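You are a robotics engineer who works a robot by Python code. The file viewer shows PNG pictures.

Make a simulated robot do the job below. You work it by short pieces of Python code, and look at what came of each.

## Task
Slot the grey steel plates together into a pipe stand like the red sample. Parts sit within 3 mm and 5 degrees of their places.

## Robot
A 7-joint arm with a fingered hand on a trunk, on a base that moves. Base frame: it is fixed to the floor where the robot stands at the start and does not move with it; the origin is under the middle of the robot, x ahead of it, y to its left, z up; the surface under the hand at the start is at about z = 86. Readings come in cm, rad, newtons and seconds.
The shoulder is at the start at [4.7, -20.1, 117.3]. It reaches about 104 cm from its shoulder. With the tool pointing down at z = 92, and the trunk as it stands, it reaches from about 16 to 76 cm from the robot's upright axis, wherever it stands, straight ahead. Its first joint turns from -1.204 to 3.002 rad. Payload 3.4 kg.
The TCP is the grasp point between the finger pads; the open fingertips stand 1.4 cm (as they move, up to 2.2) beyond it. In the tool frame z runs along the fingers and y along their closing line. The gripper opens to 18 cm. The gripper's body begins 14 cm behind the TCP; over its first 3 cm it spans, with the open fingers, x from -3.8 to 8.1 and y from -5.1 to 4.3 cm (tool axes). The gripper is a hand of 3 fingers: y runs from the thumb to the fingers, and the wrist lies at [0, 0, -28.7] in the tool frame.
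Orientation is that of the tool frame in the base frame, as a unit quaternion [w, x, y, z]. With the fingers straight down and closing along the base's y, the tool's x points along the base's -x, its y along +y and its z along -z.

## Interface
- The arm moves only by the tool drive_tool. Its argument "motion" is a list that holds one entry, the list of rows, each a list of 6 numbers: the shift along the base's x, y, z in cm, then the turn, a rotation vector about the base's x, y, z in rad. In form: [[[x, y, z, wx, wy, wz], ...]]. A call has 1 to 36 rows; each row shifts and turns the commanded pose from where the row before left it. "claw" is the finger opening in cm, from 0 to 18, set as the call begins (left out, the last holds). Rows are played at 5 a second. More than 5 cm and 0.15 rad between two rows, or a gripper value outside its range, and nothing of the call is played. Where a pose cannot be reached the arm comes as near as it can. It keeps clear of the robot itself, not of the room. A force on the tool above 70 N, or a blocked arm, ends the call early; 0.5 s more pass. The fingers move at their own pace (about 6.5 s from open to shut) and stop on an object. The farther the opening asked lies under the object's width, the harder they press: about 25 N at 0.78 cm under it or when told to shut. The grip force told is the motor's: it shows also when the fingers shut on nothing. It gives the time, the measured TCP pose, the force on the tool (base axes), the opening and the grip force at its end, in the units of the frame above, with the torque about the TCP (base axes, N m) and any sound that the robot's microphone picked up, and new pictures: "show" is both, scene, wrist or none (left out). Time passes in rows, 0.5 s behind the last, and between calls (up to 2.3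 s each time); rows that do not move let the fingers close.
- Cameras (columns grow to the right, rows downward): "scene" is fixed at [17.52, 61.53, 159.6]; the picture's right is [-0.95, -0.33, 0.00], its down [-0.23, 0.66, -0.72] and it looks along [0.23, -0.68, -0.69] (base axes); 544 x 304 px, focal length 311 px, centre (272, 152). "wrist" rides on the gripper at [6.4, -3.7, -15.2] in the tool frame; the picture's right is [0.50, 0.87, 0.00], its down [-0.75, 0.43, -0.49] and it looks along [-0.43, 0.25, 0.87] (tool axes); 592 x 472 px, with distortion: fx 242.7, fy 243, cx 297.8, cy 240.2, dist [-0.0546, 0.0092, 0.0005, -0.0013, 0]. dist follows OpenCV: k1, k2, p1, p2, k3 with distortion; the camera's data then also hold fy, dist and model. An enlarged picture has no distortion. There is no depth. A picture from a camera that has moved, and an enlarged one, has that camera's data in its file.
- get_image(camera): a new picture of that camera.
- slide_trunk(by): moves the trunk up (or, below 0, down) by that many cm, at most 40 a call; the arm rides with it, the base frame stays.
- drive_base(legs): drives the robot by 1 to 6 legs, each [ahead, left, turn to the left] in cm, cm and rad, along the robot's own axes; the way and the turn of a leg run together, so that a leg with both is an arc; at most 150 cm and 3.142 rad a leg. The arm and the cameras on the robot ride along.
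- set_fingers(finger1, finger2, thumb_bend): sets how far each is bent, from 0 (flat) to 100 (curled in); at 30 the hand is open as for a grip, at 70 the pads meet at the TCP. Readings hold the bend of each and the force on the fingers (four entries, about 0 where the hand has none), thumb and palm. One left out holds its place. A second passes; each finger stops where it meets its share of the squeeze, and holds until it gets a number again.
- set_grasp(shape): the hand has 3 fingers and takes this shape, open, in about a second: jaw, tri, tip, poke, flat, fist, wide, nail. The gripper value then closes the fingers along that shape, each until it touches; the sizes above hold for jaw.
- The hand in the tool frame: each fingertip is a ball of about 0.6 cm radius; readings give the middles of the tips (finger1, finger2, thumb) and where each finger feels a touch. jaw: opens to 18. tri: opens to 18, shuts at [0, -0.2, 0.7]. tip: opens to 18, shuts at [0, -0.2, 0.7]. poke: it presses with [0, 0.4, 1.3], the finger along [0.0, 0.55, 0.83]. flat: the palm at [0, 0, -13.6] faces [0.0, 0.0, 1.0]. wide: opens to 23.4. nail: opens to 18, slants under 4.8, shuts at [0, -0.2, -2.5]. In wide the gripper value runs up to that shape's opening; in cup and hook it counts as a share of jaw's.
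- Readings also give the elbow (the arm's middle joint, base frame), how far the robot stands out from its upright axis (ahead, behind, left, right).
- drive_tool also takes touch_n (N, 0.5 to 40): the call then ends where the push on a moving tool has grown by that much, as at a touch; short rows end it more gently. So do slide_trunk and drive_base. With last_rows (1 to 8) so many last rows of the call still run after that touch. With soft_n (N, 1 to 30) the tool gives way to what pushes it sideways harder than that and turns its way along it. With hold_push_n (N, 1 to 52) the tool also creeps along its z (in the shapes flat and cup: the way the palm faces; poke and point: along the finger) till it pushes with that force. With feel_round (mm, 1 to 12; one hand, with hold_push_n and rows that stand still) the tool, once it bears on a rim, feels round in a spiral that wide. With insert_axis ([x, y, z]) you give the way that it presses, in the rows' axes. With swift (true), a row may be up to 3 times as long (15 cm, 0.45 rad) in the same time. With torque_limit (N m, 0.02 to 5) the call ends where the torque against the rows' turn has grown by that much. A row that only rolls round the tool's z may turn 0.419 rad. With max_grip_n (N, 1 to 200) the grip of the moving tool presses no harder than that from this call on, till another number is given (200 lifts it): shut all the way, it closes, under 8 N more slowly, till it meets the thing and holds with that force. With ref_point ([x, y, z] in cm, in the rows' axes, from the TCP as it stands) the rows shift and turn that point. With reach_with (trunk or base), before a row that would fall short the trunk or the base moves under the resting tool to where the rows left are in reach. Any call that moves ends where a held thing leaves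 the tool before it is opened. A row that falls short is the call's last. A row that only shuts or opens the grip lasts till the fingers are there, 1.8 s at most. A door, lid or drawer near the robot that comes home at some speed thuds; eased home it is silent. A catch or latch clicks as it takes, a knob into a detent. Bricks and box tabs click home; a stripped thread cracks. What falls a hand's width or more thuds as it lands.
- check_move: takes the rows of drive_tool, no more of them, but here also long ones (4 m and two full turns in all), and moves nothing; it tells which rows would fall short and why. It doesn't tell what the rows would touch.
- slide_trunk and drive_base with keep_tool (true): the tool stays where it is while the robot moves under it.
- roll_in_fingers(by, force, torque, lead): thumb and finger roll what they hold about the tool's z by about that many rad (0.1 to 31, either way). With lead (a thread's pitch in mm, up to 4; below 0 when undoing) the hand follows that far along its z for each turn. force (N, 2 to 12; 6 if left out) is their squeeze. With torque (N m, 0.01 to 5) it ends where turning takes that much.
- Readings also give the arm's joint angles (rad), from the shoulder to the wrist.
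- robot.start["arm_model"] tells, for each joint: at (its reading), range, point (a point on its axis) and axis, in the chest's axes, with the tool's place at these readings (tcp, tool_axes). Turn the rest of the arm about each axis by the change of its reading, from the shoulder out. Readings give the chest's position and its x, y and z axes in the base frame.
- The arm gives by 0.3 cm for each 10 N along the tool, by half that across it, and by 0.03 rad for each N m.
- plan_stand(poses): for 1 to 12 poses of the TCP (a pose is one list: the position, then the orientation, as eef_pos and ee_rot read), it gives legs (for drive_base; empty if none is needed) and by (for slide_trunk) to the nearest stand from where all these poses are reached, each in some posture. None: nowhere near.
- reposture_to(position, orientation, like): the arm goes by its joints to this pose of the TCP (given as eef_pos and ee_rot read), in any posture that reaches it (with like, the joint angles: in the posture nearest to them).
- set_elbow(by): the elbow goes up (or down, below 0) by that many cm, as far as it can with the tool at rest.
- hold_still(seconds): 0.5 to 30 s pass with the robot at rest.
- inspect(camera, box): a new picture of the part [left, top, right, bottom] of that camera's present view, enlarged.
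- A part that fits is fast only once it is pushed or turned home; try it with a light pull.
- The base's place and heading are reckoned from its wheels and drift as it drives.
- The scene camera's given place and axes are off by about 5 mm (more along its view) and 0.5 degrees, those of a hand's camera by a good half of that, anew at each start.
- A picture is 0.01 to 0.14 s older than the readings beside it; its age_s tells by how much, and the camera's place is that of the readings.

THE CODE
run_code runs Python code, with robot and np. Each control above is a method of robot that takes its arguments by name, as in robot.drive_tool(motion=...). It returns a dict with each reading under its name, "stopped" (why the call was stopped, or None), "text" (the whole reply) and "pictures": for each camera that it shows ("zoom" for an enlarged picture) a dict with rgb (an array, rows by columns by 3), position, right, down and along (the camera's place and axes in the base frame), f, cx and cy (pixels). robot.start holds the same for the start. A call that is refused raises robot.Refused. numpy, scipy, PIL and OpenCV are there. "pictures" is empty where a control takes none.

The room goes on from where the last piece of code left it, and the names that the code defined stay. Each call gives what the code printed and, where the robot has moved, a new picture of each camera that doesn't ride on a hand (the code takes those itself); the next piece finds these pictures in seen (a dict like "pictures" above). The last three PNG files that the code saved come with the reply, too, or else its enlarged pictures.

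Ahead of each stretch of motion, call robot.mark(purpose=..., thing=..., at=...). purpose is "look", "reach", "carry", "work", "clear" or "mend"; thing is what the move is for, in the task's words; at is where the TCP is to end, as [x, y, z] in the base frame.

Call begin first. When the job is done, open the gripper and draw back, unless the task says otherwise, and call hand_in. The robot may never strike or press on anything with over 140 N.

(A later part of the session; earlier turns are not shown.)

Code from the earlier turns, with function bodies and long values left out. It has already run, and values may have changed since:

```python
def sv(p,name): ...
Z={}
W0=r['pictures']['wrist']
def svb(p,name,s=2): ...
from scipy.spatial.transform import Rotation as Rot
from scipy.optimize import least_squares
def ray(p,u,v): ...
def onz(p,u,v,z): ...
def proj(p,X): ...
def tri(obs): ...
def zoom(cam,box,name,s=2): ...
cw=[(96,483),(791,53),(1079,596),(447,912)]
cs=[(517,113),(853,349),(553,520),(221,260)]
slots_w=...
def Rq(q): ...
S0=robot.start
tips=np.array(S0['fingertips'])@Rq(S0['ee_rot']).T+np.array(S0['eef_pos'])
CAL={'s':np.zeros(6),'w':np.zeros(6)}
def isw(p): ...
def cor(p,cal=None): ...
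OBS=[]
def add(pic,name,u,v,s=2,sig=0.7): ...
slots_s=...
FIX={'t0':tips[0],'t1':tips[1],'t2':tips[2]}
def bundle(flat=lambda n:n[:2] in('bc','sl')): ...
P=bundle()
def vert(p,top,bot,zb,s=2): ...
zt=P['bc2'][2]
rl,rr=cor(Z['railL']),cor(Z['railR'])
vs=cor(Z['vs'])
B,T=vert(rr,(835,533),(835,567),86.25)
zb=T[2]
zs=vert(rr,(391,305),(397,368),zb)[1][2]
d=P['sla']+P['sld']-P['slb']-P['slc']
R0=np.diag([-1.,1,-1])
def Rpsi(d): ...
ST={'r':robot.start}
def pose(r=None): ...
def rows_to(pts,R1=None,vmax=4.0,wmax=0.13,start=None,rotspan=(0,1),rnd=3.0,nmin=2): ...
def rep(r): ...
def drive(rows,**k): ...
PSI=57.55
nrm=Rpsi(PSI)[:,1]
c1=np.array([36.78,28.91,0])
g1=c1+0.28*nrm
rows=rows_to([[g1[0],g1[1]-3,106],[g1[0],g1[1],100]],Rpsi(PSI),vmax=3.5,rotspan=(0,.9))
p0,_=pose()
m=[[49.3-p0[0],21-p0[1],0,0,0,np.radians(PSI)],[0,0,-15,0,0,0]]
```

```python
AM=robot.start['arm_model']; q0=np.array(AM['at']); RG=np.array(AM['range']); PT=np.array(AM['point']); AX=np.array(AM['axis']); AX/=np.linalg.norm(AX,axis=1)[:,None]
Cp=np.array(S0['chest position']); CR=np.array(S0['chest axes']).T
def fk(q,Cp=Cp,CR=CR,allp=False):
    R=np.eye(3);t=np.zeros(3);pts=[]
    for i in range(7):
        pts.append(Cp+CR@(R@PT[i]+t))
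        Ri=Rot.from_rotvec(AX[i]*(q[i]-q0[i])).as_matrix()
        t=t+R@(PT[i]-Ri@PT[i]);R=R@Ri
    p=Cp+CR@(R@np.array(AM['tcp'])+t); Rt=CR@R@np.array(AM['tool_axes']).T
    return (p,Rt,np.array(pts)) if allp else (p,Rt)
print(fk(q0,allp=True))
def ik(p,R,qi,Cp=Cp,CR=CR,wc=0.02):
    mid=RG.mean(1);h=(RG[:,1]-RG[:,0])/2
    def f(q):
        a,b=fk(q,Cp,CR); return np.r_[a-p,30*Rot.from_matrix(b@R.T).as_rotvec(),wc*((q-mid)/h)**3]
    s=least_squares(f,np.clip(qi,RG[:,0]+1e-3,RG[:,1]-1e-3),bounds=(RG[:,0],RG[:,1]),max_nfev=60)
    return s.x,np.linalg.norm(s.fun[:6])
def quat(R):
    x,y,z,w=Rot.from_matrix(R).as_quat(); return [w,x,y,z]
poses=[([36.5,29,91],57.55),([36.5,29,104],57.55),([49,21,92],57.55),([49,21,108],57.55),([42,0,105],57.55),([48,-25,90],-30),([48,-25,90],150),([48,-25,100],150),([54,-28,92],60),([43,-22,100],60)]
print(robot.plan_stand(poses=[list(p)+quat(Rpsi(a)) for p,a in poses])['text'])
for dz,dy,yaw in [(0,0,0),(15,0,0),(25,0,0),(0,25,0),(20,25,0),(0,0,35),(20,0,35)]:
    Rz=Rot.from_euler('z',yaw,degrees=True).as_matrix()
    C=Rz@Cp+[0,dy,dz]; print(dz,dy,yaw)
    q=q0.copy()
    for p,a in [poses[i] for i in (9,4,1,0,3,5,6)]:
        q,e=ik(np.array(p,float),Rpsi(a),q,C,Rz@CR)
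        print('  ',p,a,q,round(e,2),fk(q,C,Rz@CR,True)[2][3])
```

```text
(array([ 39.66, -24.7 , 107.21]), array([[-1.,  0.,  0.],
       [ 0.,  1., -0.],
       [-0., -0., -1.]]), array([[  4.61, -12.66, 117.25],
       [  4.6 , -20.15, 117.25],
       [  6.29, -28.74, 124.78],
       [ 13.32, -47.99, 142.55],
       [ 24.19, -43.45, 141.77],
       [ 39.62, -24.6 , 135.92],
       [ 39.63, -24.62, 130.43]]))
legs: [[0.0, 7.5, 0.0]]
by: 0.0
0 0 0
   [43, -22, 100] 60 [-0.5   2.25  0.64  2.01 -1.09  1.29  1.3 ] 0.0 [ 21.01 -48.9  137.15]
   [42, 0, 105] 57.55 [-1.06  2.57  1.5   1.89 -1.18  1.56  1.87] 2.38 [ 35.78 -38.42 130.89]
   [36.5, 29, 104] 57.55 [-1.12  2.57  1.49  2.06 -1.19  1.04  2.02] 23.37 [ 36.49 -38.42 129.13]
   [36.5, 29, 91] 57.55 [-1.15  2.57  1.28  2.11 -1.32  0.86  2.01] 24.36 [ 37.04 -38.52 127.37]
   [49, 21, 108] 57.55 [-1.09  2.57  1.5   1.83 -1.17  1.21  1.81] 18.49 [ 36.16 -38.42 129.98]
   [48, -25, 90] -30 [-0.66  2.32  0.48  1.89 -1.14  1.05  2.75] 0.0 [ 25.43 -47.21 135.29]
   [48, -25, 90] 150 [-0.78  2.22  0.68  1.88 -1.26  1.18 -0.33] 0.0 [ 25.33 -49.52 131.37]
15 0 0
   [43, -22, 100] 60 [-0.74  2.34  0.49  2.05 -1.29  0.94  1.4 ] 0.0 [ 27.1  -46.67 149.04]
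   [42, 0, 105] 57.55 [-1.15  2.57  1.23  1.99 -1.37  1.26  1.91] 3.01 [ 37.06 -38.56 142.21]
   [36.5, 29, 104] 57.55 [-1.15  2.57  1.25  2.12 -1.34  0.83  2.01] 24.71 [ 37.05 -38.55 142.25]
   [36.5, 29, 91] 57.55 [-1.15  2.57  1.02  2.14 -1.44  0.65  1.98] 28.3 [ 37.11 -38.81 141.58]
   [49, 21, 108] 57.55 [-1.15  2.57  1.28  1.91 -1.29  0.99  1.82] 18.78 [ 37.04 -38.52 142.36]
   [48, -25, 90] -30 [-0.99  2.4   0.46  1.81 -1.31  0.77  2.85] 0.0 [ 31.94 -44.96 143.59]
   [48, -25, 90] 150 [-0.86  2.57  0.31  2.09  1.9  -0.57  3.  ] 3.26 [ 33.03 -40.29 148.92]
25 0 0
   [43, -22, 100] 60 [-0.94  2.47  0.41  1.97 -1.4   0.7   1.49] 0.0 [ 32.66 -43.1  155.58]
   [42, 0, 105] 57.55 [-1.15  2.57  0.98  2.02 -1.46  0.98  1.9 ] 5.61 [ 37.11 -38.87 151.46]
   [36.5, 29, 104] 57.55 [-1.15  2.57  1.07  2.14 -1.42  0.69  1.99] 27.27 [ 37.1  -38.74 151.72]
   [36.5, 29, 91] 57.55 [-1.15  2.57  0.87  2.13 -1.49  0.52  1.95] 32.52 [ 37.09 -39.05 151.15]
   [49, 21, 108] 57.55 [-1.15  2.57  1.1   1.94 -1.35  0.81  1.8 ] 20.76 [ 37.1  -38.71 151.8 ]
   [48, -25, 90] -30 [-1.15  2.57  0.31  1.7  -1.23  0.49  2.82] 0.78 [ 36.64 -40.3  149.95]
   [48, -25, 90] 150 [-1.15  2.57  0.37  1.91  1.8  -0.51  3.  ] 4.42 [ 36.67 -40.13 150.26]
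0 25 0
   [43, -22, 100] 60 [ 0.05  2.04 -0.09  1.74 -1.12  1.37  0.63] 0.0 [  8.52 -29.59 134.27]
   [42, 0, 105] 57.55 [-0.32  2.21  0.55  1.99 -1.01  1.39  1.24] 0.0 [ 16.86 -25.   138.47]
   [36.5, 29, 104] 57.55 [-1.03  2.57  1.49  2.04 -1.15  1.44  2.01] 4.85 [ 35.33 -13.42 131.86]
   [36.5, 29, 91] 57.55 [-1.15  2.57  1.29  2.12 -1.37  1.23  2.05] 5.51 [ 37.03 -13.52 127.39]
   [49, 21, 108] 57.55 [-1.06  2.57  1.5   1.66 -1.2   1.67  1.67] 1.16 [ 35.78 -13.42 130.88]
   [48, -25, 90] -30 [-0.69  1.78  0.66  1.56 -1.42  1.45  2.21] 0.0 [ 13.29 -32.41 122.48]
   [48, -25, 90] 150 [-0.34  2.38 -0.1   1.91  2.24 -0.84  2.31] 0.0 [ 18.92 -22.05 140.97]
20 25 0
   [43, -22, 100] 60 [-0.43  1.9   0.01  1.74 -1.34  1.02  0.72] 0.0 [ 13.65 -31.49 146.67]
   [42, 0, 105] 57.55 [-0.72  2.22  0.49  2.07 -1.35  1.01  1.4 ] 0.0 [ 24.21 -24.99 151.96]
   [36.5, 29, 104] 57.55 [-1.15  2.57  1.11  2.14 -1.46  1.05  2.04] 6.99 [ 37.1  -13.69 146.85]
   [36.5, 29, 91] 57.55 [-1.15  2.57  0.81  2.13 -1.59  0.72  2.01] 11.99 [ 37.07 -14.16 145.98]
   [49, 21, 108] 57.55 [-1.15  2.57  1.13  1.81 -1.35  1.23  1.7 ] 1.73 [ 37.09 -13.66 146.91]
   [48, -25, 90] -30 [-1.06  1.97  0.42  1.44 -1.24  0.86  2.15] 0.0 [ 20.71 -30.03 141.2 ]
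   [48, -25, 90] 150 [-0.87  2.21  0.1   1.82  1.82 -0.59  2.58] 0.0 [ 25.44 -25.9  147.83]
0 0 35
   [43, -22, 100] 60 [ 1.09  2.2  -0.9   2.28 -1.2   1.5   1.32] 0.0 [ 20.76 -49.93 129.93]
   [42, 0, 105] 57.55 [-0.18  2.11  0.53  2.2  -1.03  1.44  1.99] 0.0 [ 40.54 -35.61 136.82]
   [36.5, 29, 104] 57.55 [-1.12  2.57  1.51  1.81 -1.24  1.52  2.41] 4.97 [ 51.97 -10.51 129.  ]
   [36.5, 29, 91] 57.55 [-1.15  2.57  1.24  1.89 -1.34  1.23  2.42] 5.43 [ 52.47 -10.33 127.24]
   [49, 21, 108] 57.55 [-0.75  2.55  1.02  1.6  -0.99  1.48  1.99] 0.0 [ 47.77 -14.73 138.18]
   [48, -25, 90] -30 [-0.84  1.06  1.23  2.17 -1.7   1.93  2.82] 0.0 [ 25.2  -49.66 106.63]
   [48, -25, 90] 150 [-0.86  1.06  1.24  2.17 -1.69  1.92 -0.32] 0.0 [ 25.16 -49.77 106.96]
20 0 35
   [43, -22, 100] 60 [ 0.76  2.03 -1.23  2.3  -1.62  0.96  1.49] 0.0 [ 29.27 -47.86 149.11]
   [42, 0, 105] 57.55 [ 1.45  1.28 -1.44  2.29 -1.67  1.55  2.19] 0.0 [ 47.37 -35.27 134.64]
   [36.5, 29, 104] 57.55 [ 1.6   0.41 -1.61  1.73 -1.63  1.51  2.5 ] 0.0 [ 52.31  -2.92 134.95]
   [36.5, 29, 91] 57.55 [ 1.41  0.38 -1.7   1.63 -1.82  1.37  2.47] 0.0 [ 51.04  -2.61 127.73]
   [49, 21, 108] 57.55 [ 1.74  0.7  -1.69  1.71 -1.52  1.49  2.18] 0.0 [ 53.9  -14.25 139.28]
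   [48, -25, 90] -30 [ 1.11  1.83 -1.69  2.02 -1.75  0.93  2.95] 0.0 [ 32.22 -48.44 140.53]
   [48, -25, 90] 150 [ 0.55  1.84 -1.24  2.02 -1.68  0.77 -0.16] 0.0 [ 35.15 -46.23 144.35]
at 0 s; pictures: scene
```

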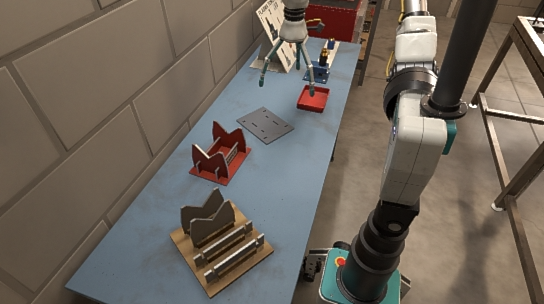

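```python
for p,a in poses:
    print(p,a,robot.plan_stand(poses=[list(p)+quat(Rpsi(a))])['text'].replace('\n',' '))
sc=cor(robot.start['pictures']['scene'])
print('table',[onz(sc,u,v,86.25) for u,v in [(292,303),(361,45),(65,287),(105,303)]],'wheel',onz(sc,303,255,15),onz(sc,302,275,10),onz(sc,333,160,0))
for dz,dy,yaw in [(0,0,0),(12,0,0),(0,10,0),(12,10,0),(0,18,0)]:
    Rz=Rot.from_euler('z',yaw,degrees=True).as_matrix()
    C=Rz@Cp+[0,dy,dz]; print(dz,dy,yaw)
    q=np.array([2.0,0.2,-1.7,1.5,-1.5,1.5,2.4])
    for p,a in [poses[i] for i in (1,0,3,2,4,9,8,5,8,6)]:
        q,e=ik(np.array(p,float),Rpsi(a),q,C,Rz@CR)
        print('  ',p,a,q,round(e,2),fk(q,C,Rz@CR,True)[2][3])
```

```text
[36.5, 29, 91] 57.55 legs: [] by: 0.0
[36.5, 29, 104] 57.55 legs: [] by: 0.0
[49, 21, 92] 57.55 legs: [] by: 0.0
[49, 21, 108] 57.55 legs: [[0.0, 7.5, 0.0]] by: 0.0
[42, 0, 105] 57.55 legs: [] by: 0.0
[48, -25, 90] -30 legs: [] by: 0.0
[48, -25, 90] 150 legs: [] by: 0.0
[48, -25, 100] 150 legs: [] by: 0.0
[54, -28, 92] 60 legs: [] by: 0.0
[43, -22, 100] 60 legs: [] by: 0.0
table [array([21.52, 33.11, 86.25]), array([  23.29, -106.09,   86.25]), array([72.6 , 46.86, 86.25]), array([61.37, 46.79, 86.25])] wheel [ 26.34 -17.42  15.  ] [24.43 -9.69 10.  ] [  25.38 -104.24    0.  ]
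0 0 0
   [36.5, 29, 104] 57.55 [ 2.17 -0.27 -1.72  1.25 -1.01  1.47  2.02] 0.0 [ 36.42  -6.73 134.58]
   [36.5, 29, 91] 57.55 [ 1.87 -0.29 -1.73  1.32 -1.32  1.42  2.13] 0.0 [ 39.94  -6.24 124.34]
   [49, 21, 108] 57.55 [ 2.12 -0.1  -1.72  1.1  -1.08  1.62  1.74] 0.0 [ 38.89 -13.16 133.63]
   [49, 21, 92] 57.55 [ 1.86 -0.08 -1.76  1.23 -1.31  1.45  1.84] 0.0 [ 42.09 -13.86 124.17]
   [42, 0, 105] 57.55 [ 2.18  0.48 -1.77  1.83 -1.11  1.51  1.86] 0.0 [ 35.8  -35.2  134.37]
   [43, -22, 100] 60 [ 2.06  1.07 -1.75  2.   -1.32  1.65  1.45] 0.0 [ 24.51 -52.32 125.06]
   [54, -28, 92] 60 [ 1.84  1.02 -1.73  1.65 -1.48  1.56  1.14] 0.0 [ 27.04 -51.38 120.88]
   [48, -25, 90] -30 [ 1.96  1.06 -1.91  1.88 -1.46  1.45  2.88] 0.0 [ 25.34 -52.31 122.53]
   [54, -28, 92] 60 [ 1.84  1.02 -1.73  1.65 -1.48  1.56  1.14] 0.0 [ 27.04 -51.38 120.88]
   [48, -25, 90] 150 [ 1.8   1.08 -1.71  1.87 -1.51  1.54 -0.26] 0.0 [ 25.41 -52.6  119.7 ]
12 0 0
   [36.5, 29, 104] 57.55 [ 1.88 -0.28 -1.71  1.32 -1.31  1.44  2.13] 0.0 [ 39.9   -6.32 136.7 ]
   [36.5, 29, 91] 57.55 [ 1.56 -0.29 -1.72  1.28 -1.63  1.43  2.15] 0.0 [ 40.33  -6.08 125.  ]
   [49, 21, 108] 57.55 [ 1.9  -0.08 -1.71  1.21 -1.29  1.51  1.83] 0.0 [ 41.74 -13.94 137.89]
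   [49, 21, 92] 57.55 [ 1.61 -0.09 -1.74  1.2  -1.56  1.4   1.86] 0.0 [ 42.59 -13.59 126.67]
   [42, 0, 105] 57.55 [ 1.95  0.48 -1.79  1.91 -1.35  1.41  1.95] 0.0 [ 38.89 -35.2  138.75]
   [43, -22, 100] 60 [ 1.75  1.09 -1.69  2.04 -1.55  1.51  1.47] 0.0 [ 25.14 -52.83 130.71]
   [54, -28, 92] 60 [ 1.58  1.01 -1.68  1.63 -1.62  1.4   1.14] 0.0 [ 27.57 -51.13 127.01]
   [48, -25, 90] -30 [ 1.41  1.06 -1.53  1.84 -1.73  1.44  2.88] 0.0 [ 25.52 -52.21 124.04]
   [54, -28, 92] 60 [ 1.55  1.02 -1.64  1.63 -1.64  1.41  1.14] 0.0 [ 27.48 -51.16 126.52]
   [48, -25, 90] 150 [ 1.49  1.06 -1.62  1.83 -1.71  1.4  -0.26] 0.0 [ 25.84 -52.17 125.32]
0 10 0
   [36.5, 29, 104] 57.55 [ 2.17 -0.01 -1.7   1.57 -1.06  1.45  2.08] 0.0 [ 38.46  -6.6  135.52]
   [36.5, 29, 91] 57.55 [ 1.92 -0.04 -1.77  1.64 -1.32  1.35  2.19] 0.0 [ 41.81  -5.62 126.63]
   [49, 21, 108] 57.55 [ 2.16  0.16 -1.76  1.38 -1.07  1.57  1.74] 0.0 [ 38.69 -13.2  135.18]
   [49, 21, 92] 57.55 [ 1.89  0.17 -1.79  1.5  -1.33  1.42  1.84] 0.0 [ 42.2  -13.73 125.41]
   [42, 0, 105] 57.55 [ 2.18  0.75 -1.77  1.94 -1.16  1.59  1.73] 0.0 [ 31.27 -34.03 131.77]
   [43, -22, 100] 60 [ 2.02  1.29 -1.68  1.94 -1.39  1.75  1.19] 0.0 [ 17.72 -46.2  121.73]
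   [54, -28, 92] 60 [ 1.81  1.17 -1.69  1.56 -1.51  1.6   0.9 ] 0.0 [ 22.33 -44.39 119.59]
   [48, -25, 90] -30 [ 1.75  1.27 -1.65  1.8  -1.54  1.58  2.63] 0.0 [ 19.1  -45.93 118.37]
   [54, -28, 92] 60 [ 1.81  1.17 -1.69  1.56 -1.51  1.6   0.9 ] 0.0 [ 22.33 -44.39 119.59]
   [48, -25, 90] 150 [ 1.73  1.27 -1.62  1.8  -1.55  1.58 -0.52] 0.0 [ 19.12 -45.93 118.14]
12 10 0
   [36.5, 29, 104] 57.55 [ 1.93 -0.03 -1.75  1.64 -1.31  1.37  2.19] 0.0 [ 41.74  -5.76 138.96]
   [36.5, 29, 91] 57.55 [ 1.61 -0.04 -1.77  1.6  -1.63  1.38  2.22] 0.0 [ 42.86  -5.41 126.74]
   [49, 21, 108] 57.55 [ 1.87  0.18 -1.65  1.48 -1.36  1.55  1.85] 0.0 [ 42.27 -14.06 136.9 ]
   [49, 21, 92] 57.55 [ 1.64  0.17 -1.77  1.47 -1.57  1.37  1.87] 0.0 [ 43.07 -13.44 127.93]
   [42, 0, 105] 57.55 [ 1.93  0.77 -1.77  2.03 -1.4   1.47  1.8 ] 0.0 [ 33.62 -34.57 136.61]
   [43, -22, 100] 60 [ 1.71  1.32 -1.64  1.99 -1.57  1.55  1.19] 0.0 [ 17.22 -46.65 129.59]
   [54, -28, 92] 60 [ 1.6   1.16 -1.71  1.53 -1.59  1.37  0.9 ] 0.0 [ 22.94 -44.11 127.71]
   [48, -25, 90] -30 [ 1.49  1.24 -1.63  1.76 -1.67  1.36  2.63] 0.0 [ 19.83 -45.53 126.37]
   [54, -28, 92] 60 [ 1.51  1.16 -1.58  1.53 -1.63  1.42  0.9 ] 0.0 [ 22.7  -44.16 126.39]
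   [48, -25, 90] 150 [ 1.4   1.24 -1.52  1.76 -1.69  1.39 -0.52] 0.0 [ 19.59 -45.54 125.39]
0 18 0
   [36.5, 29, 104] 57.55 [ 2.1   0.2  -1.63  1.77 -1.15  1.52  2.12] 0.0 [ 39.46  -6.61 133.31]
   [36.5, 29, 91] 57.55 [ 1.94  0.17 -1.79  1.85 -1.34  1.33  2.19] 0.0 [ 41.75  -5.48 127.32]
   [49, 21, 108] 57.55 [ 2.19  0.36 -1.79  1.54 -1.08  1.57  1.69] 0.0 [ 37.11 -12.69 135.28]
   [49, 21, 92] 57.55 [ 1.9   0.38 -1.8   1.65 -1.36  1.42  1.8 ] 0.0 [ 40.67 -13.4  125.33]
   [42, 0, 105] 57.55 [ 2.18  0.96 -1.76  1.98 -1.21  1.67  1.58] 0.0 [ 26.41 -31.79 129.  ]
   [43, -22, 100] 60 [ 1.93  1.42 -1.56  1.84 -1.46  1.82  0.96] 0.0 [ 13.37 -39.69 119.64]
   [54, -28, 92] 60 [ 1.79  1.25 -1.65  1.43 -1.54  1.62  0.7 ] 0.0 [ 19.7  -37.66 118.9 ]
   [48, -25, 90] -30 [ 1.66  1.37 -1.53  1.69 -1.57  1.61  2.41] 0.0 [ 15.31 -39.26 117.36]
   [54, -28, 92] 60 [ 1.79  1.25 -1.65  1.43 -1.54  1.62  0.7 ] 0.0 [ 19.7  -37.66 118.9 ]
   [48, -25, 90] 150 [ 1.66  1.37 -1.53  1.69 -1.57  1.61 -0.73] 0.0 [ 15.32 -39.26 117.36]
at 0 s; pictures: scene
```

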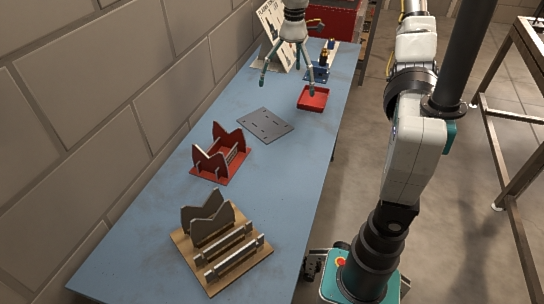

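```python
C=Cp+[0,12,0]
qb,e=ik(np.array([36.5,29,106.]),Rpsi(PSI),np.array([2.17,0.05,-1.7,1.6,-1.06,1.45,2.08]),C);print(qb,e)
qa2,e=ik(np.array([41,-14,108.]),Rpsi(25),q0,Cp,wc=0.0);print(qa2,e)
for qa in (q0,qa2):
  for t in np.linspace(0,1,11):
    p,R,pts=fk(qa+(qb-qa)*t,C,CR,True); print(round(t,1),p,R[:,2],pts[3])
rows=rows_to([[41,-14,108]],Rpsi(25),vmax=2.5);print(len(rows),robot.check_move(motion=[rows.tolist()])['text'])
```

```text
[ 2.23  0.04 -1.73  1.61 -1.    1.44  2.05] 8.402318517932536e-06
[-0.36  2.47  0.68  1.99 -0.83  1.29  1.96] 5.3099712984851855e-14
0.0 [ 39.66 -12.7  107.21] [ 0. -0. -1.] [ 13.32 -35.99 142.55]
0.1 [ 40.73 -17.12 108.84] [ 0.1   0.19 -0.98] [  7.47 -41.56 136.41]
0.2 [ 41.81 -18.5  108.62] [ 0.17  0.39 -0.9 ] [  5.1  -45.17 128.21]
0.3 [ 43.62 -16.32 107.84] [ 0.19  0.58 -0.79] [  6.76 -46.62 119.82]
0.4 [ 45.8  -10.71 107.79] [ 0.14  0.72 -0.67] [ 12.06 -45.82 113.15]
0.5 [ 47.16  -2.5  109.04] [ 0.02  0.8  -0.6 ] [ 19.78 -42.85 109.68]
0.6 [ 46.6    6.97 111.04] [-0.12  0.8  -0.59] [ 28.15 -37.94 110.16]
0.7 [ 43.85  16.11 112.45] [-0.24  0.7  -0.67] [ 35.31 -31.42 114.43]
0.8 [ 39.95  23.45 112.  ] [-0.28  0.53 -0.8 ] [ 39.71 -23.71 121.5 ]
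0.9 [ 36.85  27.88 109.44] [-0.2   0.28 -0.94] [ 40.43 -15.3  129.81]
1.0 [ 36.5  29.  106. ] [ 0. -0. -1.] [ 37.4   -6.65 137.61]
0.0 [ 41.  -2. 108.] [ 0. -0. -1.] [ 20.56 -30.39 144.49]
0.1 [ 43.54 -10.77 112.34] [ 0.13  0.15 -0.98] [ 12.16 -37.71 140.92]
0.2 [ 44.13 -16.69 113.62] [ 0.23  0.33 -0.92] [  6.66 -43.08 133.59]
0.3 [ 44.98 -18.2  112.62] [ 0.28  0.52 -0.81] [  5.56 -46.08 124.45]
0.4 [ 46.78 -14.8  111.32] [ 0.25  0.69 -0.67] [  9.15 -46.48 115.99]
0.5 [ 48.54  -7.1  111.36] [ 0.13  0.81 -0.57] [ 16.44 -44.28 110.46]
0.6 [ 48.5    3.24 112.82] [-0.04  0.85 -0.53] [ 25.46 -39.68 109.33]
0.7 [ 45.69  13.98 114.21] [-0.2   0.77 -0.6 ] [ 33.79 -33.07 112.84]
0.8 [ 41.01  22.83 113.63] [-0.28  0.59 -0.76] [ 39.27 -24.96 120.04]
0.9 [ 37.03  28.08 110.38] [-0.21  0.32 -0.92] [ 40.56 -15.95 129.04]
1.0 [ 36.5  29.  106. ] [ 0. -0. -1.] [ 37.4   -6.65 137.61]
6 every row is in reach
fingertips at the last pose, as now bent (base frame): [[31.3, -13.1, 107.4], [46.3, -6.1, 107.4], [44.9, -22.6, 107.4]]
at 0 s; pictures: scene
```

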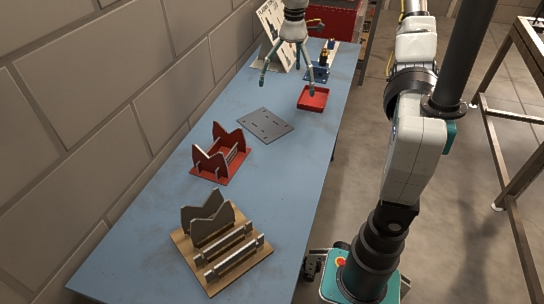

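```python
robot.mark(purpose='reach',thing='first grey rail plate',at=[float(g1[0]),float(g1[1]),91.3])
r=drive([[0,0.5,0,0,0,0.02],[0,1,0,0,0,0.04],[0,0.5,0,0,0,0.02]],claw=4)
r=rep(robot.drive_base(legs=[[0,12,0]]))
print(r['text'])
p=robot.get_image(camera='wrist')['pictures']['wrist'];Z['W1']=p;svb(p,'w1.png')
```

```text
pos [ 39.97 -23.02 107.18] rpy [0.24 0.22 4.36] F [0.2, 0.1, -0.8] T [-0.01, -0.01, -0.01] w 4.14 ff 0.1 stop None
pos [ 39.77 -10.91 107.17] rpy [0.24 0.22 4.24] F [-0.1, 2.0, 0.0] T [-0.04, 0.01, 0.01] w 4.08 ff 0.0 stop None
clock: 4.0
eef_pos: [39.77, -10.91, 107.17]
ee_rot: [-0.002, -0.037, 0.999, 0.002]
contact_force: [-0.1, 2.0, 0.0]
torque: [-0.04, 0.01, 0.01]
gripper_width: 4.08
finger_force: 0.0
shape: jaw
bend: [61.0, 61.0, 61.0]
finger forces: [0.0, 0.0, 0.1, 0.0, 0.1, 0.1]
fingertips: [[2.34, 1.27, 0.62], [-2.38, 1.26, 0.7], [-0.04, -2.75, 0.74]]
joint angles: [-0.164, 2.342, 0.421, 2.051, -0.869, 1.307, 2.145]
elbow: [14.15, -34.74, 143.67]
trunk travel left (down, up): [-28.1, 26.1]
robot x, y, heading: [0.2, 12.08, -0.004]
stands out: [49.4, 25.8, 25.8, 56.0]
chest position: [2.87, 11.66, 117.33]
chest axes: [[0.9958, -0.0024, -0.092], [0.0028, 1.0, 0.0039], [0.092, -0.0042, 0.9957]]
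at 4 s; pictures: scene, w1.png
```

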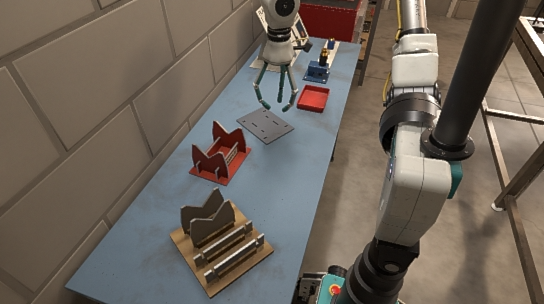

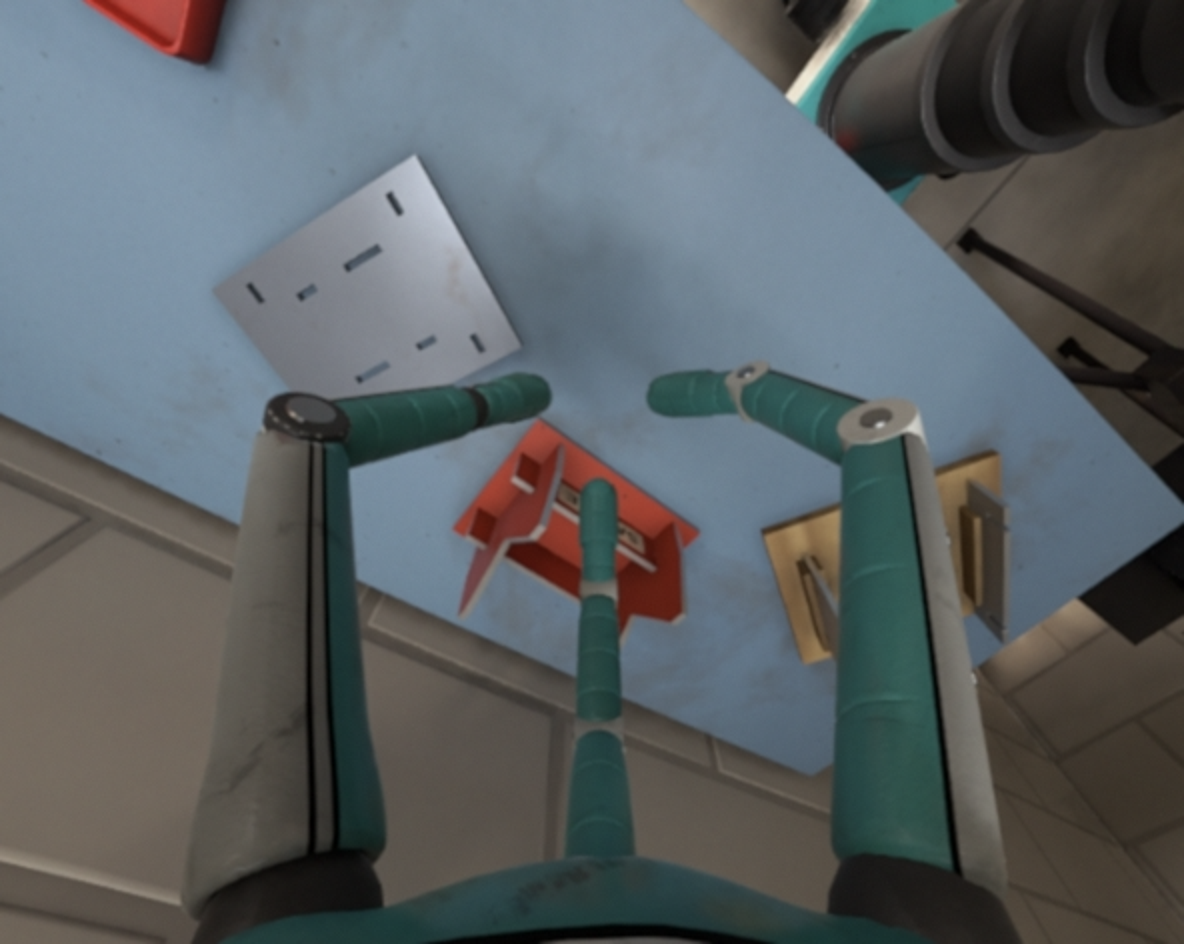

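```python
RD={'1':ST['r']}
p=zoom('scene',[240,45,320,118],'hand1')
p=zoom('wrist',[100,70,270,205],'wbase1')
p=zoom('wrist',[440,220,530,335],'wrack1')
zoom('wrist',[220,200,360,320],'wsample1',0)
def tipsw(r): 
    p,R=pose(r); return np.array(r['fingertips'])@R.T+p
print(proj(cor(Z['hand1']),tipsw(RD['1']))*2,Z['hand1']['f'])
print({k:proj(cor(Z['wbase1']),v)[0]*2 for k,v in P.items()})
```

```text
[[579.67 539.3 ]
 [447.53 520.25]
 [539.68 467.79]] 1295.9
{'bc0': array([ 39.74, 526.68]), 'bc1': array([737.23,  73.11]), 'bc2': array([1107.08,  735.79]), 'bc3': array([ 480.67, 1055.8 ]), 'sla': array([197.23, 542.54]), 'slb': array([671.62, 244.35]), 'slc': array([960.07, 723.06]), 'sld': array([521.67, 952.49]), 'sll1': array([566.97, 430.7 ]), 'sll2': array([610.26, 817.08]), 'sls1': array([378.68, 544.77]), 'sls2': array([789.29, 721.29]), 'sm0': array([1164.18,  977.78]), 'sm1': array([1697.88, 1351.52]), 'sm2': array([1179.35, 1329.28]), 'sm3': array([1649.89, 1620.68]), 'sm4': array([1358.74, 1871.53]), 'sm5': array([1070.77, 1377.34]), 'sm6': array([1484.69, 1624.53])}
at 4 s; pictures: hand1.png, wbase1.png, wrack1.png
```

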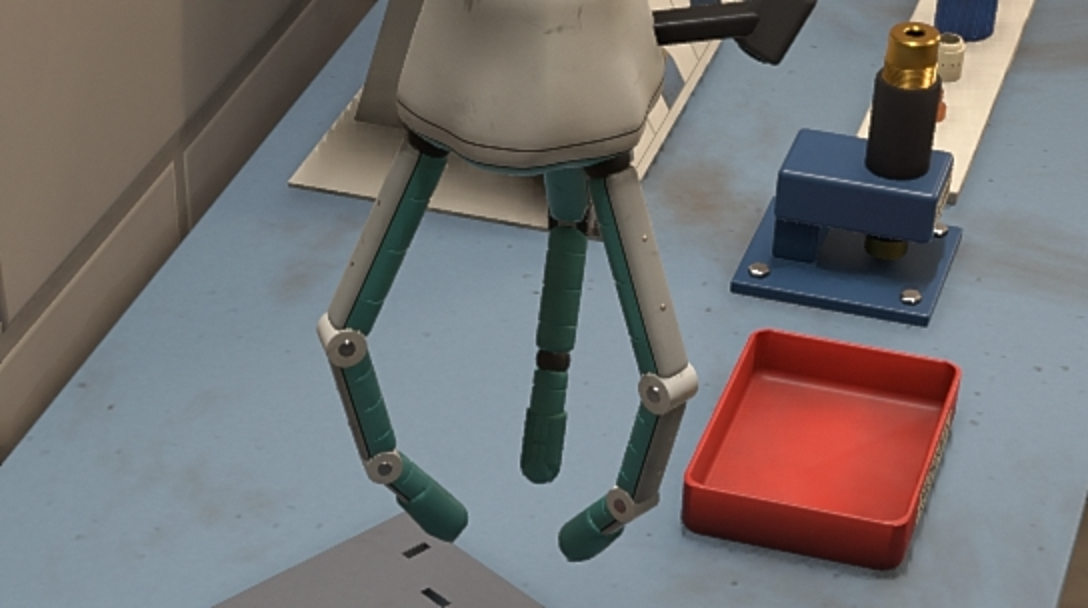

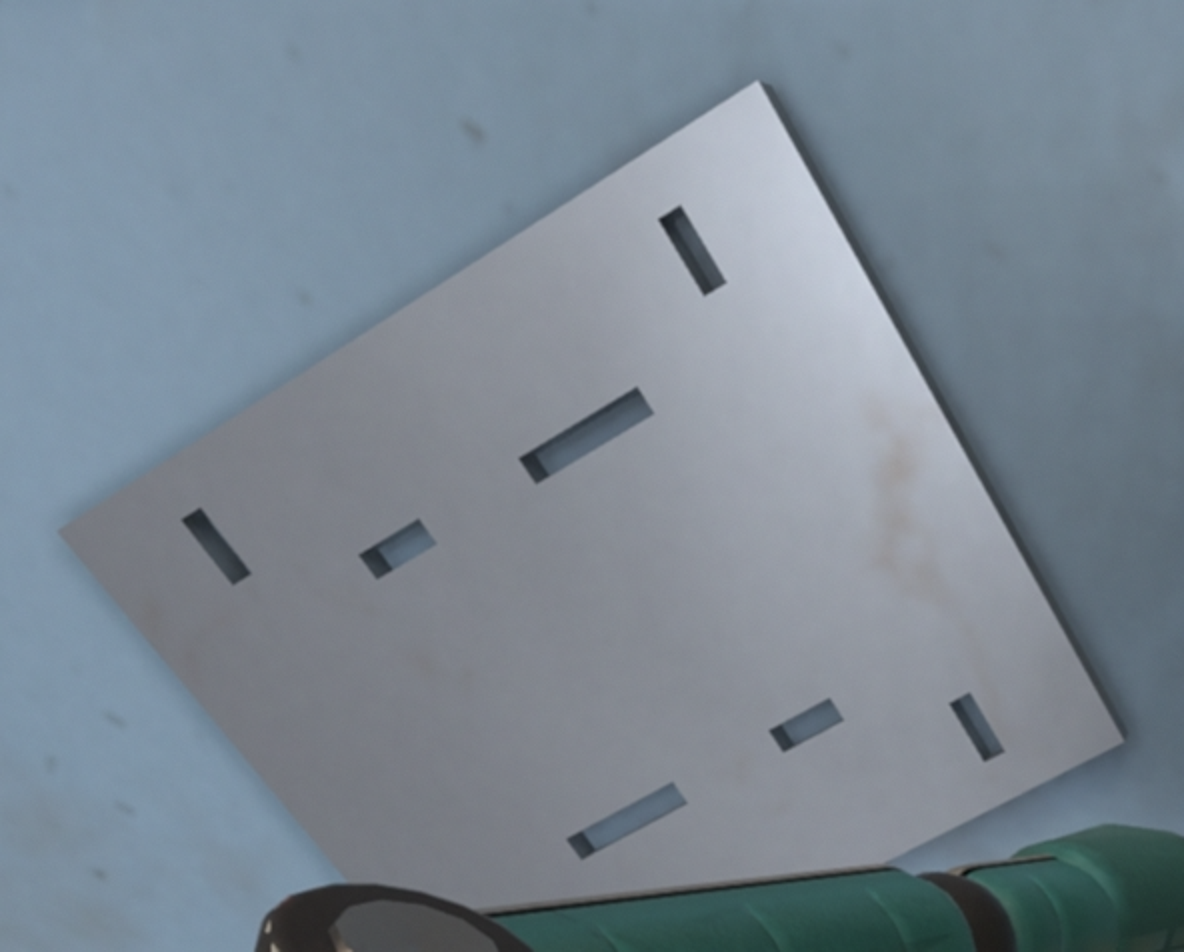

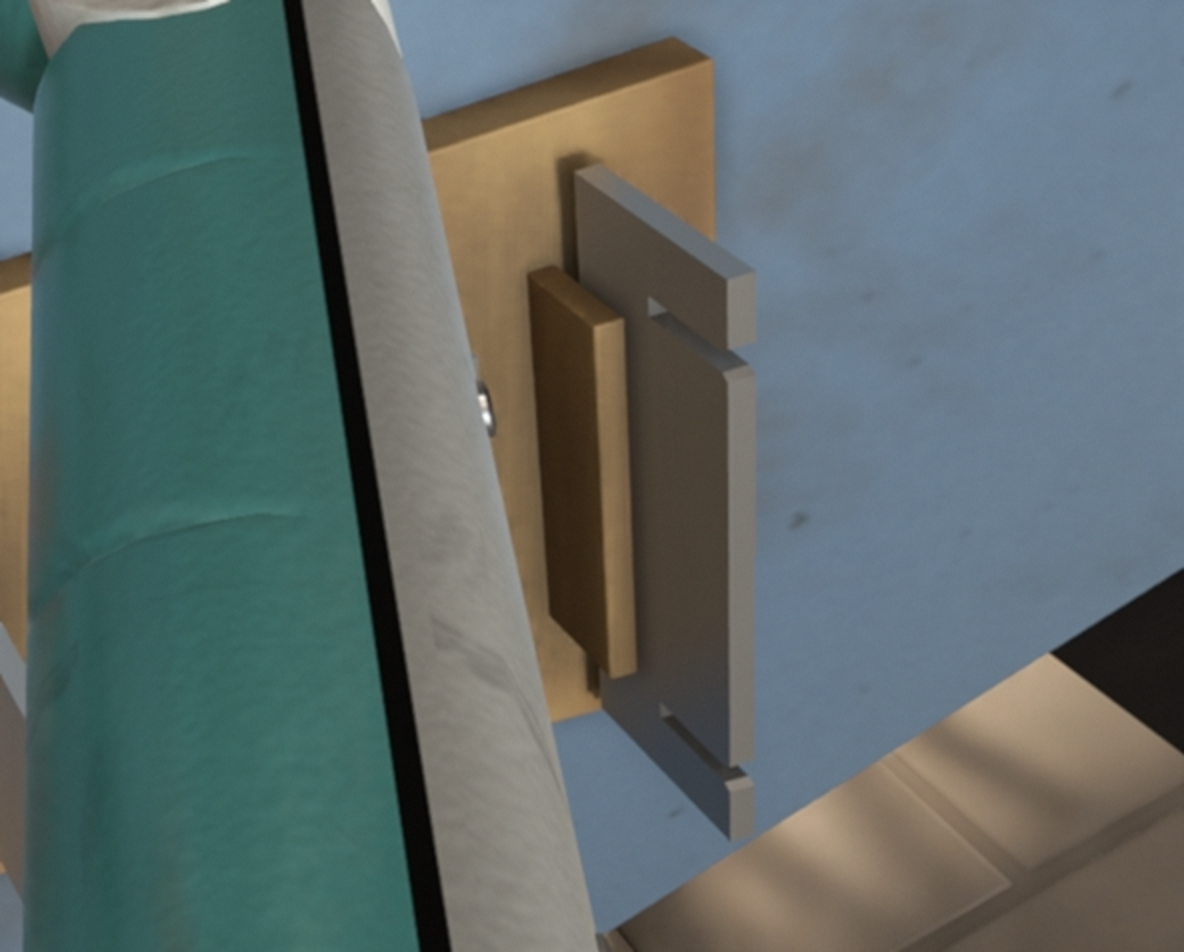

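```python
def onplane(p,u,v,X0,n):
    o,d=ray(p,u,v); return o+d*((X0-o)@n)/(d@n)
p1,R1=pose(RD['1']); h=cor(Z['hand1'])
for rad,pts in [(np.array([.877,.48,0]),[(653,392,.9),(618,505,.7),(579,541,0)]),(np.array([-.877,.48,0]),[(346,348,.9),(384,468,.7),(448,520,0)])]:
    n=R1@np.cross(rad,[0,0,1]); n*=np.sign(n@(h['position']-p1))
    for u,v,o in pts:
        X=R1.T@(onplane(h,u/2,v/2,p1+o*n,n)-p1); print('r',round(X@rad,2),'z',round(X[2],2))
PSI=237.55; nrm=Rpsi(PSI)[:,1]; g1=c1+0.28*nrm
hv=np.array([g1[0],g1[1],103.])
C=np.array(RD['1']['chest position'])
qb,e=ik(hv,Rpsi(PSI),np.array([2.1,0.05,-1.7,1.6,-1.06,1.45,-1.05]),C);print(qb,e)
qa=np.array(RD['1']['joint angles'])
zs=[fk(qa+(qb-qa)*t,C)[0] for t in np.linspace(0,1,11)];print(np.array(zs))
assert min(z[2] for z in zs)>102.5
robot.mark(purpose='reach',thing='first grey rail plate',at=[float(g1[0]),float(g1[1]),91.5])
r=rep(robot.reposture_to(position=hv.tolist(),orientation=[float(x) for x in quat(Rpsi(PSI))],like=qb.tolist()))
print(r['text']);RD['2']=r
p=robot.get_image(camera='wrist')['pictures']['wrist'];Z['W2']=p;svb(p,'w2.png')
```

```text
r 6.19 z -7.29
r 4.86 z -2.24
r 2.64 z 0.7
r 6.28 z -7.28
r 5.07 z -2.34
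r 2.68 z 0.66
[ 2.14  0.05 -1.7   1.64 -1.1   1.45 -1.05] 7.925785000882863e-06
[[ 39.53 -10.22 107.27]
 [ 40.83 -15.51 109.09]
 [ 41.8  -17.81 108.75]
 [ 43.42 -16.4  107.45]
 [ 45.52 -11.3  106.62]
 [ 47.05  -3.3  107.05]
 [ 46.79   6.22 108.43]
 [ 44.35  15.55 109.52]
 [ 40.6   23.09 108.99]
 [ 37.48  27.64 106.45]
 [ 37.02  28.76 103.  ]]
Traceback (most recent call last):
  File "code14", line 17, in <module>
    r=rep(robot.reposture_to(position=hv.tolist(),orientation=[float(x) for x in quat(Rpsi(PSI))],like=qb.tolist()))
          ~~~~~~~~~~~~~~~~~~^^^^^^^^^^^^^^^^^^^^^^^^^^^^^^^^^^^^^^^^^^^^^^^^^^^^^^^^^^^^^^^^^^^^^^^^^^^^^^^^^^^^^^^
Refused: it found no way there; nothing moved
at 4 s; pictures: scene
```

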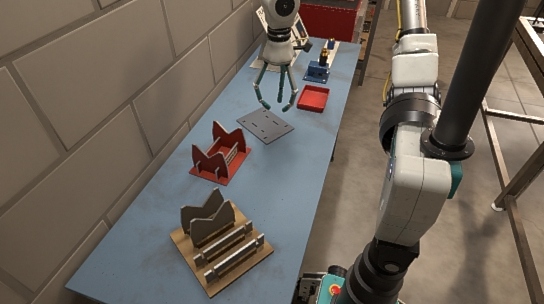

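```python
def ikq1(p,R,qi,q1,C):
    def f(q):
        a,b=fk(q,C); return np.r_[a-p,30*Rot.from_matrix(b@R.T).as_rotvec(),5*(q[0]-q1)]
    s=least_squares(f,np.clip(qi,RG[:,0]+1e-3,RG[:,1]-1e-3),bounds=(RG[:,0],RG[:,1]),max_nfev=80)
    return s.x,np.linalg.norm(s.fun[:6])
for tgt in (hv,np.array([37,15,106.])):
  for q1 in (0.6,0.9,1.2,1.5,1.8,2.1,2.4,2.7):
    q,e=ikq1(tgt,Rpsi(PSI),qb,q1,C)
    F=[fk(qa+(q-qa)*t,C,CR,True) for t in np.linspace(0,1,21)]
    Pp=np.array([f[0] for f in F]); L=np.linspace(Pp[0],Pp[-1],21)
    print(q,round(e,2),'dev',np.linalg.norm(Pp-L,axis=1).max().round(1),'zmin',Pp[:,2].min().round(1),'tilt',np.degrees(max(np.arccos(min(1,-f[1][2,2])) for f in F)).round(),'elbow',F[-1][2][3],min(f[2][3][2] for f in F).round(1))
print(robot.plan_stand(poses=[hv.tolist()+quat(Rpsi(PSI))])['text'])
p0,_=pose()
print(robot.check_move(motion=[[list(hv-p0)+[0,0,np.radians(PSI-4.24)]]])['text'])
```

```text
[ 1.58 -0.04 -1.12  1.64 -1.62  2.01 -0.93] 0.93 dev 22.9 zmin 97.6 tilt 39.0 elbow [ 42.93  -3.48 115.48] 101.3
[ 1.59 -0.04 -1.12  1.63 -1.62  2.01 -0.93] 0.66 dev 22.9 zmin 97.8 tilt 39.0 elbow [ 42.93  -3.37 115.87] 101.4
[ 1.6  -0.04 -1.13  1.62 -1.61  2.01 -0.93] 0.38 dev 22.8 zmin 98.0 tilt 39.0 elbow [ 42.93  -3.26 116.26] 101.5
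[ 1.61 -0.05 -1.14  1.62 -1.6   2.01 -0.93] 0.11 dev 22.8 zmin 98.2 tilt 39.0 elbow [ 42.92  -3.15 116.64] 101.6
[ 1.8   0.02 -1.34  1.62 -1.42  1.8  -0.94] 0.0 dev 21.1 zmin 101.6 tilt 44.0 elbow [ 42.66  -5.46 123.29] 104.8
[ 2.1   0.06 -1.66  1.63 -1.14  1.49 -1.03] 0.0 dev 19.0 zmin 103.0 tilt 52.0 elbow [ 39.66  -6.84 133.37] 108.3
[ 2.4   0.01 -1.98  1.67 -0.81  1.21 -1.22] 0.0 dev 16.7 zmin 103.0 tilt 61.0 elbow [ 33.92  -5.37 142.22] 110.4
[ 2.7  -0.12 -2.29  1.74 -0.39  0.99 -1.54] 0.0 dev 18.4 zmin 103.0 tilt 71.0 elbow [ 25.64  -0.86 148.83] 111.5
[ 1.63  0.32 -1.08  1.91 -1.42  2.01 -0.95] 1.03 dev 16.5 zmin 101.7 tilt 33.0 elbow [ 42.09 -17.14 117.76] 106.2
[ 1.65  0.31 -1.09  1.9  -1.42  2.01 -0.95] 0.74 dev 16.5 zmin 101.9 tilt 33.0 elbow [ 42.11 -17.02 118.17] 106.3
[ 1.66  0.31 -1.1   1.9  -1.41  2.01 -0.95] 0.45 dev 16.5 zmin 102.0 tilt 34.0 elbow [ 42.12 -16.91 118.57] 106.4
[ 1.67  0.31 -1.1   1.89 -1.4   2.01 -0.95] 0.17 dev 16.5 zmin 102.2 tilt 34.0 elbow [ 42.13 -16.8  118.97] 106.6
[ 1.8   0.36 -1.25  1.89 -1.32  1.87 -0.98] 0.0 dev 15.8 zmin 103.6 tilt 36.0 elbow [ 41.19 -18.58 123.36] 108.5
[ 2.1   0.42 -1.59  1.9  -1.14  1.59 -1.09] 0.0 dev 14.4 zmin 106.0 tilt 42.0 elbow [ 37.61 -20.67 132.65] 111.8
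[ 2.4   0.4  -1.93  1.92 -0.94  1.34 -1.25] 0.0 dev 12.9 zmin 106.0 tilt 49.0 elbow [ 32.46 -19.93 141.09] 113.6
[ 2.7   0.28 -2.27  1.97 -0.65  1.1  -1.5 ] 0.0 dev 12.5 zmin 106.0 tilt 58.0 elbow [ 25.49 -16.03 148.65] 114.2
legs: []
by: 0.0
would fall short: row 1 (row 1: joint 2 at its end (1 is at the shoulder); short by 20.0 cm and 2.025 rad; another posture of the arm reaches the last pose; with reach_with the robot looks for a place from which the rows are in reach)
fingertips at the last pose, as now bent (base frame): [[39.3, 29.9, 102.2], [36.9, 26.1, 102.2], [34.7, 30.1, 102.2]]
at 4 s; pictures: scene
```

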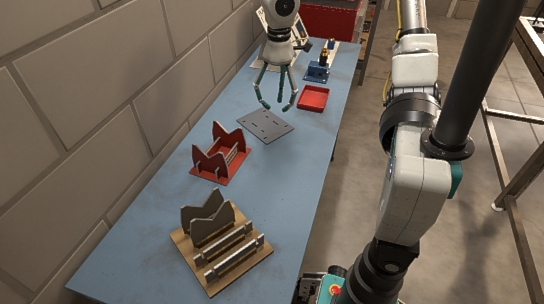

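```python
done=False
for tgt,ps,q1 in [([37,15,106.],200,2.0),([37,15,106.],200,2.3),([38,5,107.],150,1.95),([38,5,107.],60,1.95)]:
    q,e=ikq1(np.array(tgt),Rpsi(ps),qb+np.r_[np.zeros(6),np.radians(PSI-ps)],q1,C)
    try:
        r=rep(robot.reposture_to(position=tgt,orientation=[float(x) for x in quat(Rpsi(ps))],like=q.tolist())); done=True; print(tgt,ps,q); break
    except robot.Refused as ex: print(tgt,ps,q,ex)
if done:
    print(r['text']);RD['2']=r
    p=robot.get_image(camera='wrist')['pictures']['wrist'];Z['W2']=p;svb(p,'w2.png')
```

```text
[37, 15, 106.0] 200 [ 2.    0.41 -1.48  1.9  -1.2   1.68 -0.4 ] it found no way there; nothing moved
[37, 15, 106.0] 200 [ 2.3   0.41 -1.82  1.92 -1.01  1.42 -0.53] it found no way there; nothing moved
pos [ 38.04   4.93 107.1 ] rpy [ -0.02  -0.36 149.87] F [-0.2, -0.4, 0.5] T [-0.03, 0.05, 0.02] w 4.08 ff 0.0 stop None
[38, 5, 107.0] 150 [ 1.95  0.68 -1.4   2.   -1.21  1.79  0.33]
clock: 9.0
eef_pos: [38.04, 4.93, 107.1]
ee_rot: [-0.001, 0.966, -0.26, -0.003]
contact_force: [-0.2, -0.4, 0.5]
torque: [-0.03, 0.05, 0.02]
gripper_width: 4.08
finger_force: 0.0
shape: jaw
bend: [61.0, 61.0, 61.0]
finger forces: [0.0, 0.0, 0.0, 0.1, 0.0, 0.1]
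fingertips: [[2.34, 1.27, 0.62], [-2.38, 1.26, 0.7], [-0.04, -2.75, 0.74]]
joint angles: [1.958, 0.66, -1.4, 1.998, -1.203, 1.787, 0.354]
elbow: [35.29, -29.38, 127.08]
trunk travel left (down, up): [-28.1, 26.1]
robot x, y, heading: [0.2, 12.08, -0.004]
stands out: [49.1, 25.8, 25.8, 48.8]
chest position: [3.08, 11.68, 117.22]
chest axes: [[0.9956, -0.0024, -0.0938], [0.0028, 1.0, 0.0034], [0.0938, -0.0036, 0.9956]]
at 9 s; pictures: scene, w2.png
```

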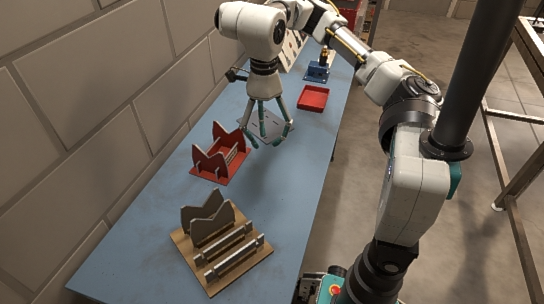

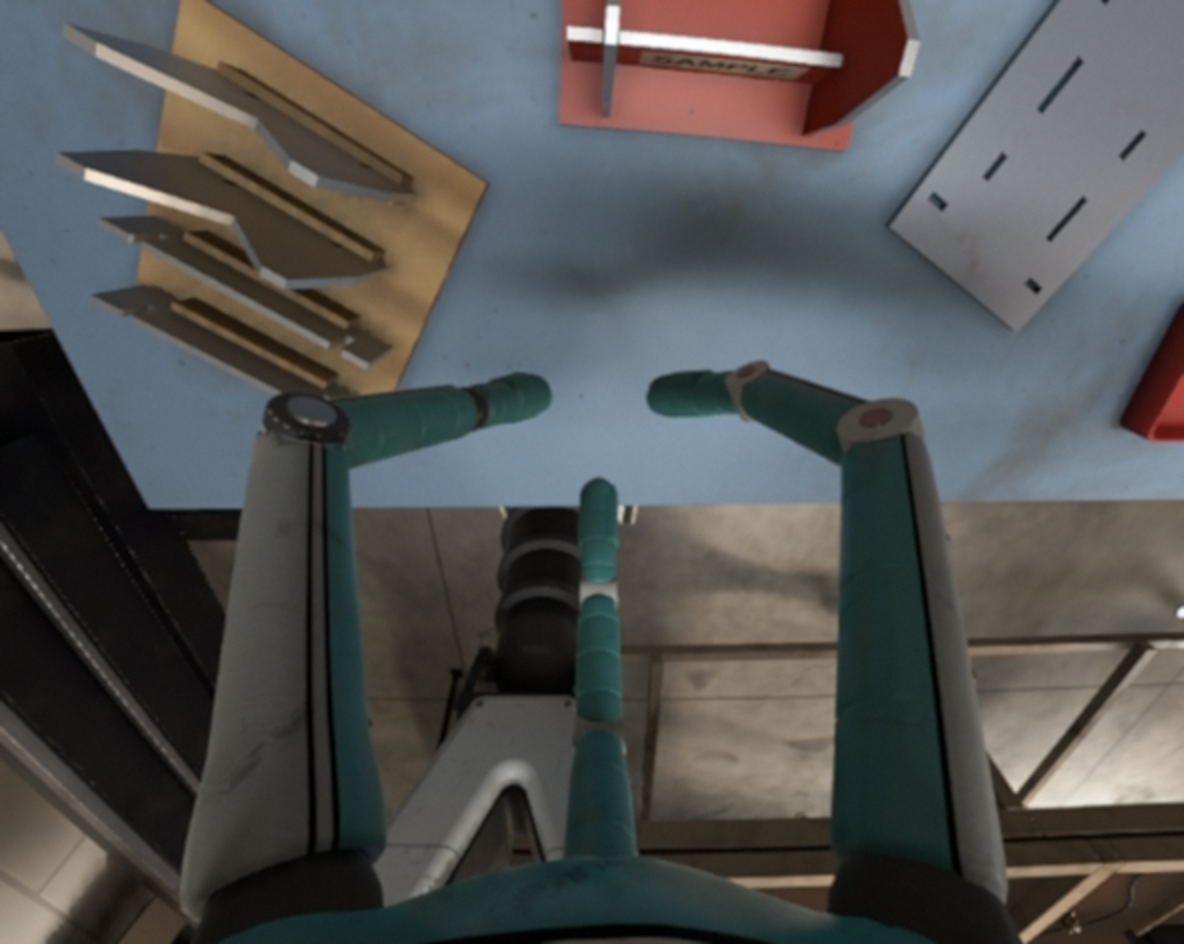

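```python
zoom('wrist',[435,0,592,172],'wbase2')
zoom('wrist',[20,0,255,205],'wrack2')
zoom('scene',[235,95,305,155],'hand2')
print(proj(cor(Z['hand2']),tipsw(RD['2']))*2)
hv=np.array([g1[0],g1[1],97.])
rows=rows_to([[g1[0]-1,g1[1]-1,104],hv],Rpsi(PSI),vmax=3,rotspan=(0,.85))
print(len(rows),robot.check_move(motion=[rows.tolist()+[[0,0,-6,0,0,0]]])['text'])
```

```text
[[469.18 407.42]
 [589.98 502.91]
 [406.42 527.02]]
19 every row is in reach
fingertips at the last pose, as now bent (base frame): [[39.3, 30.1, 90.2], [36.9, 26.2, 90.2], [34.7, 30.2, 90.2]]
at 9 s; pictures: scene, wbase2.png, wrack2.png, hand2.png
```

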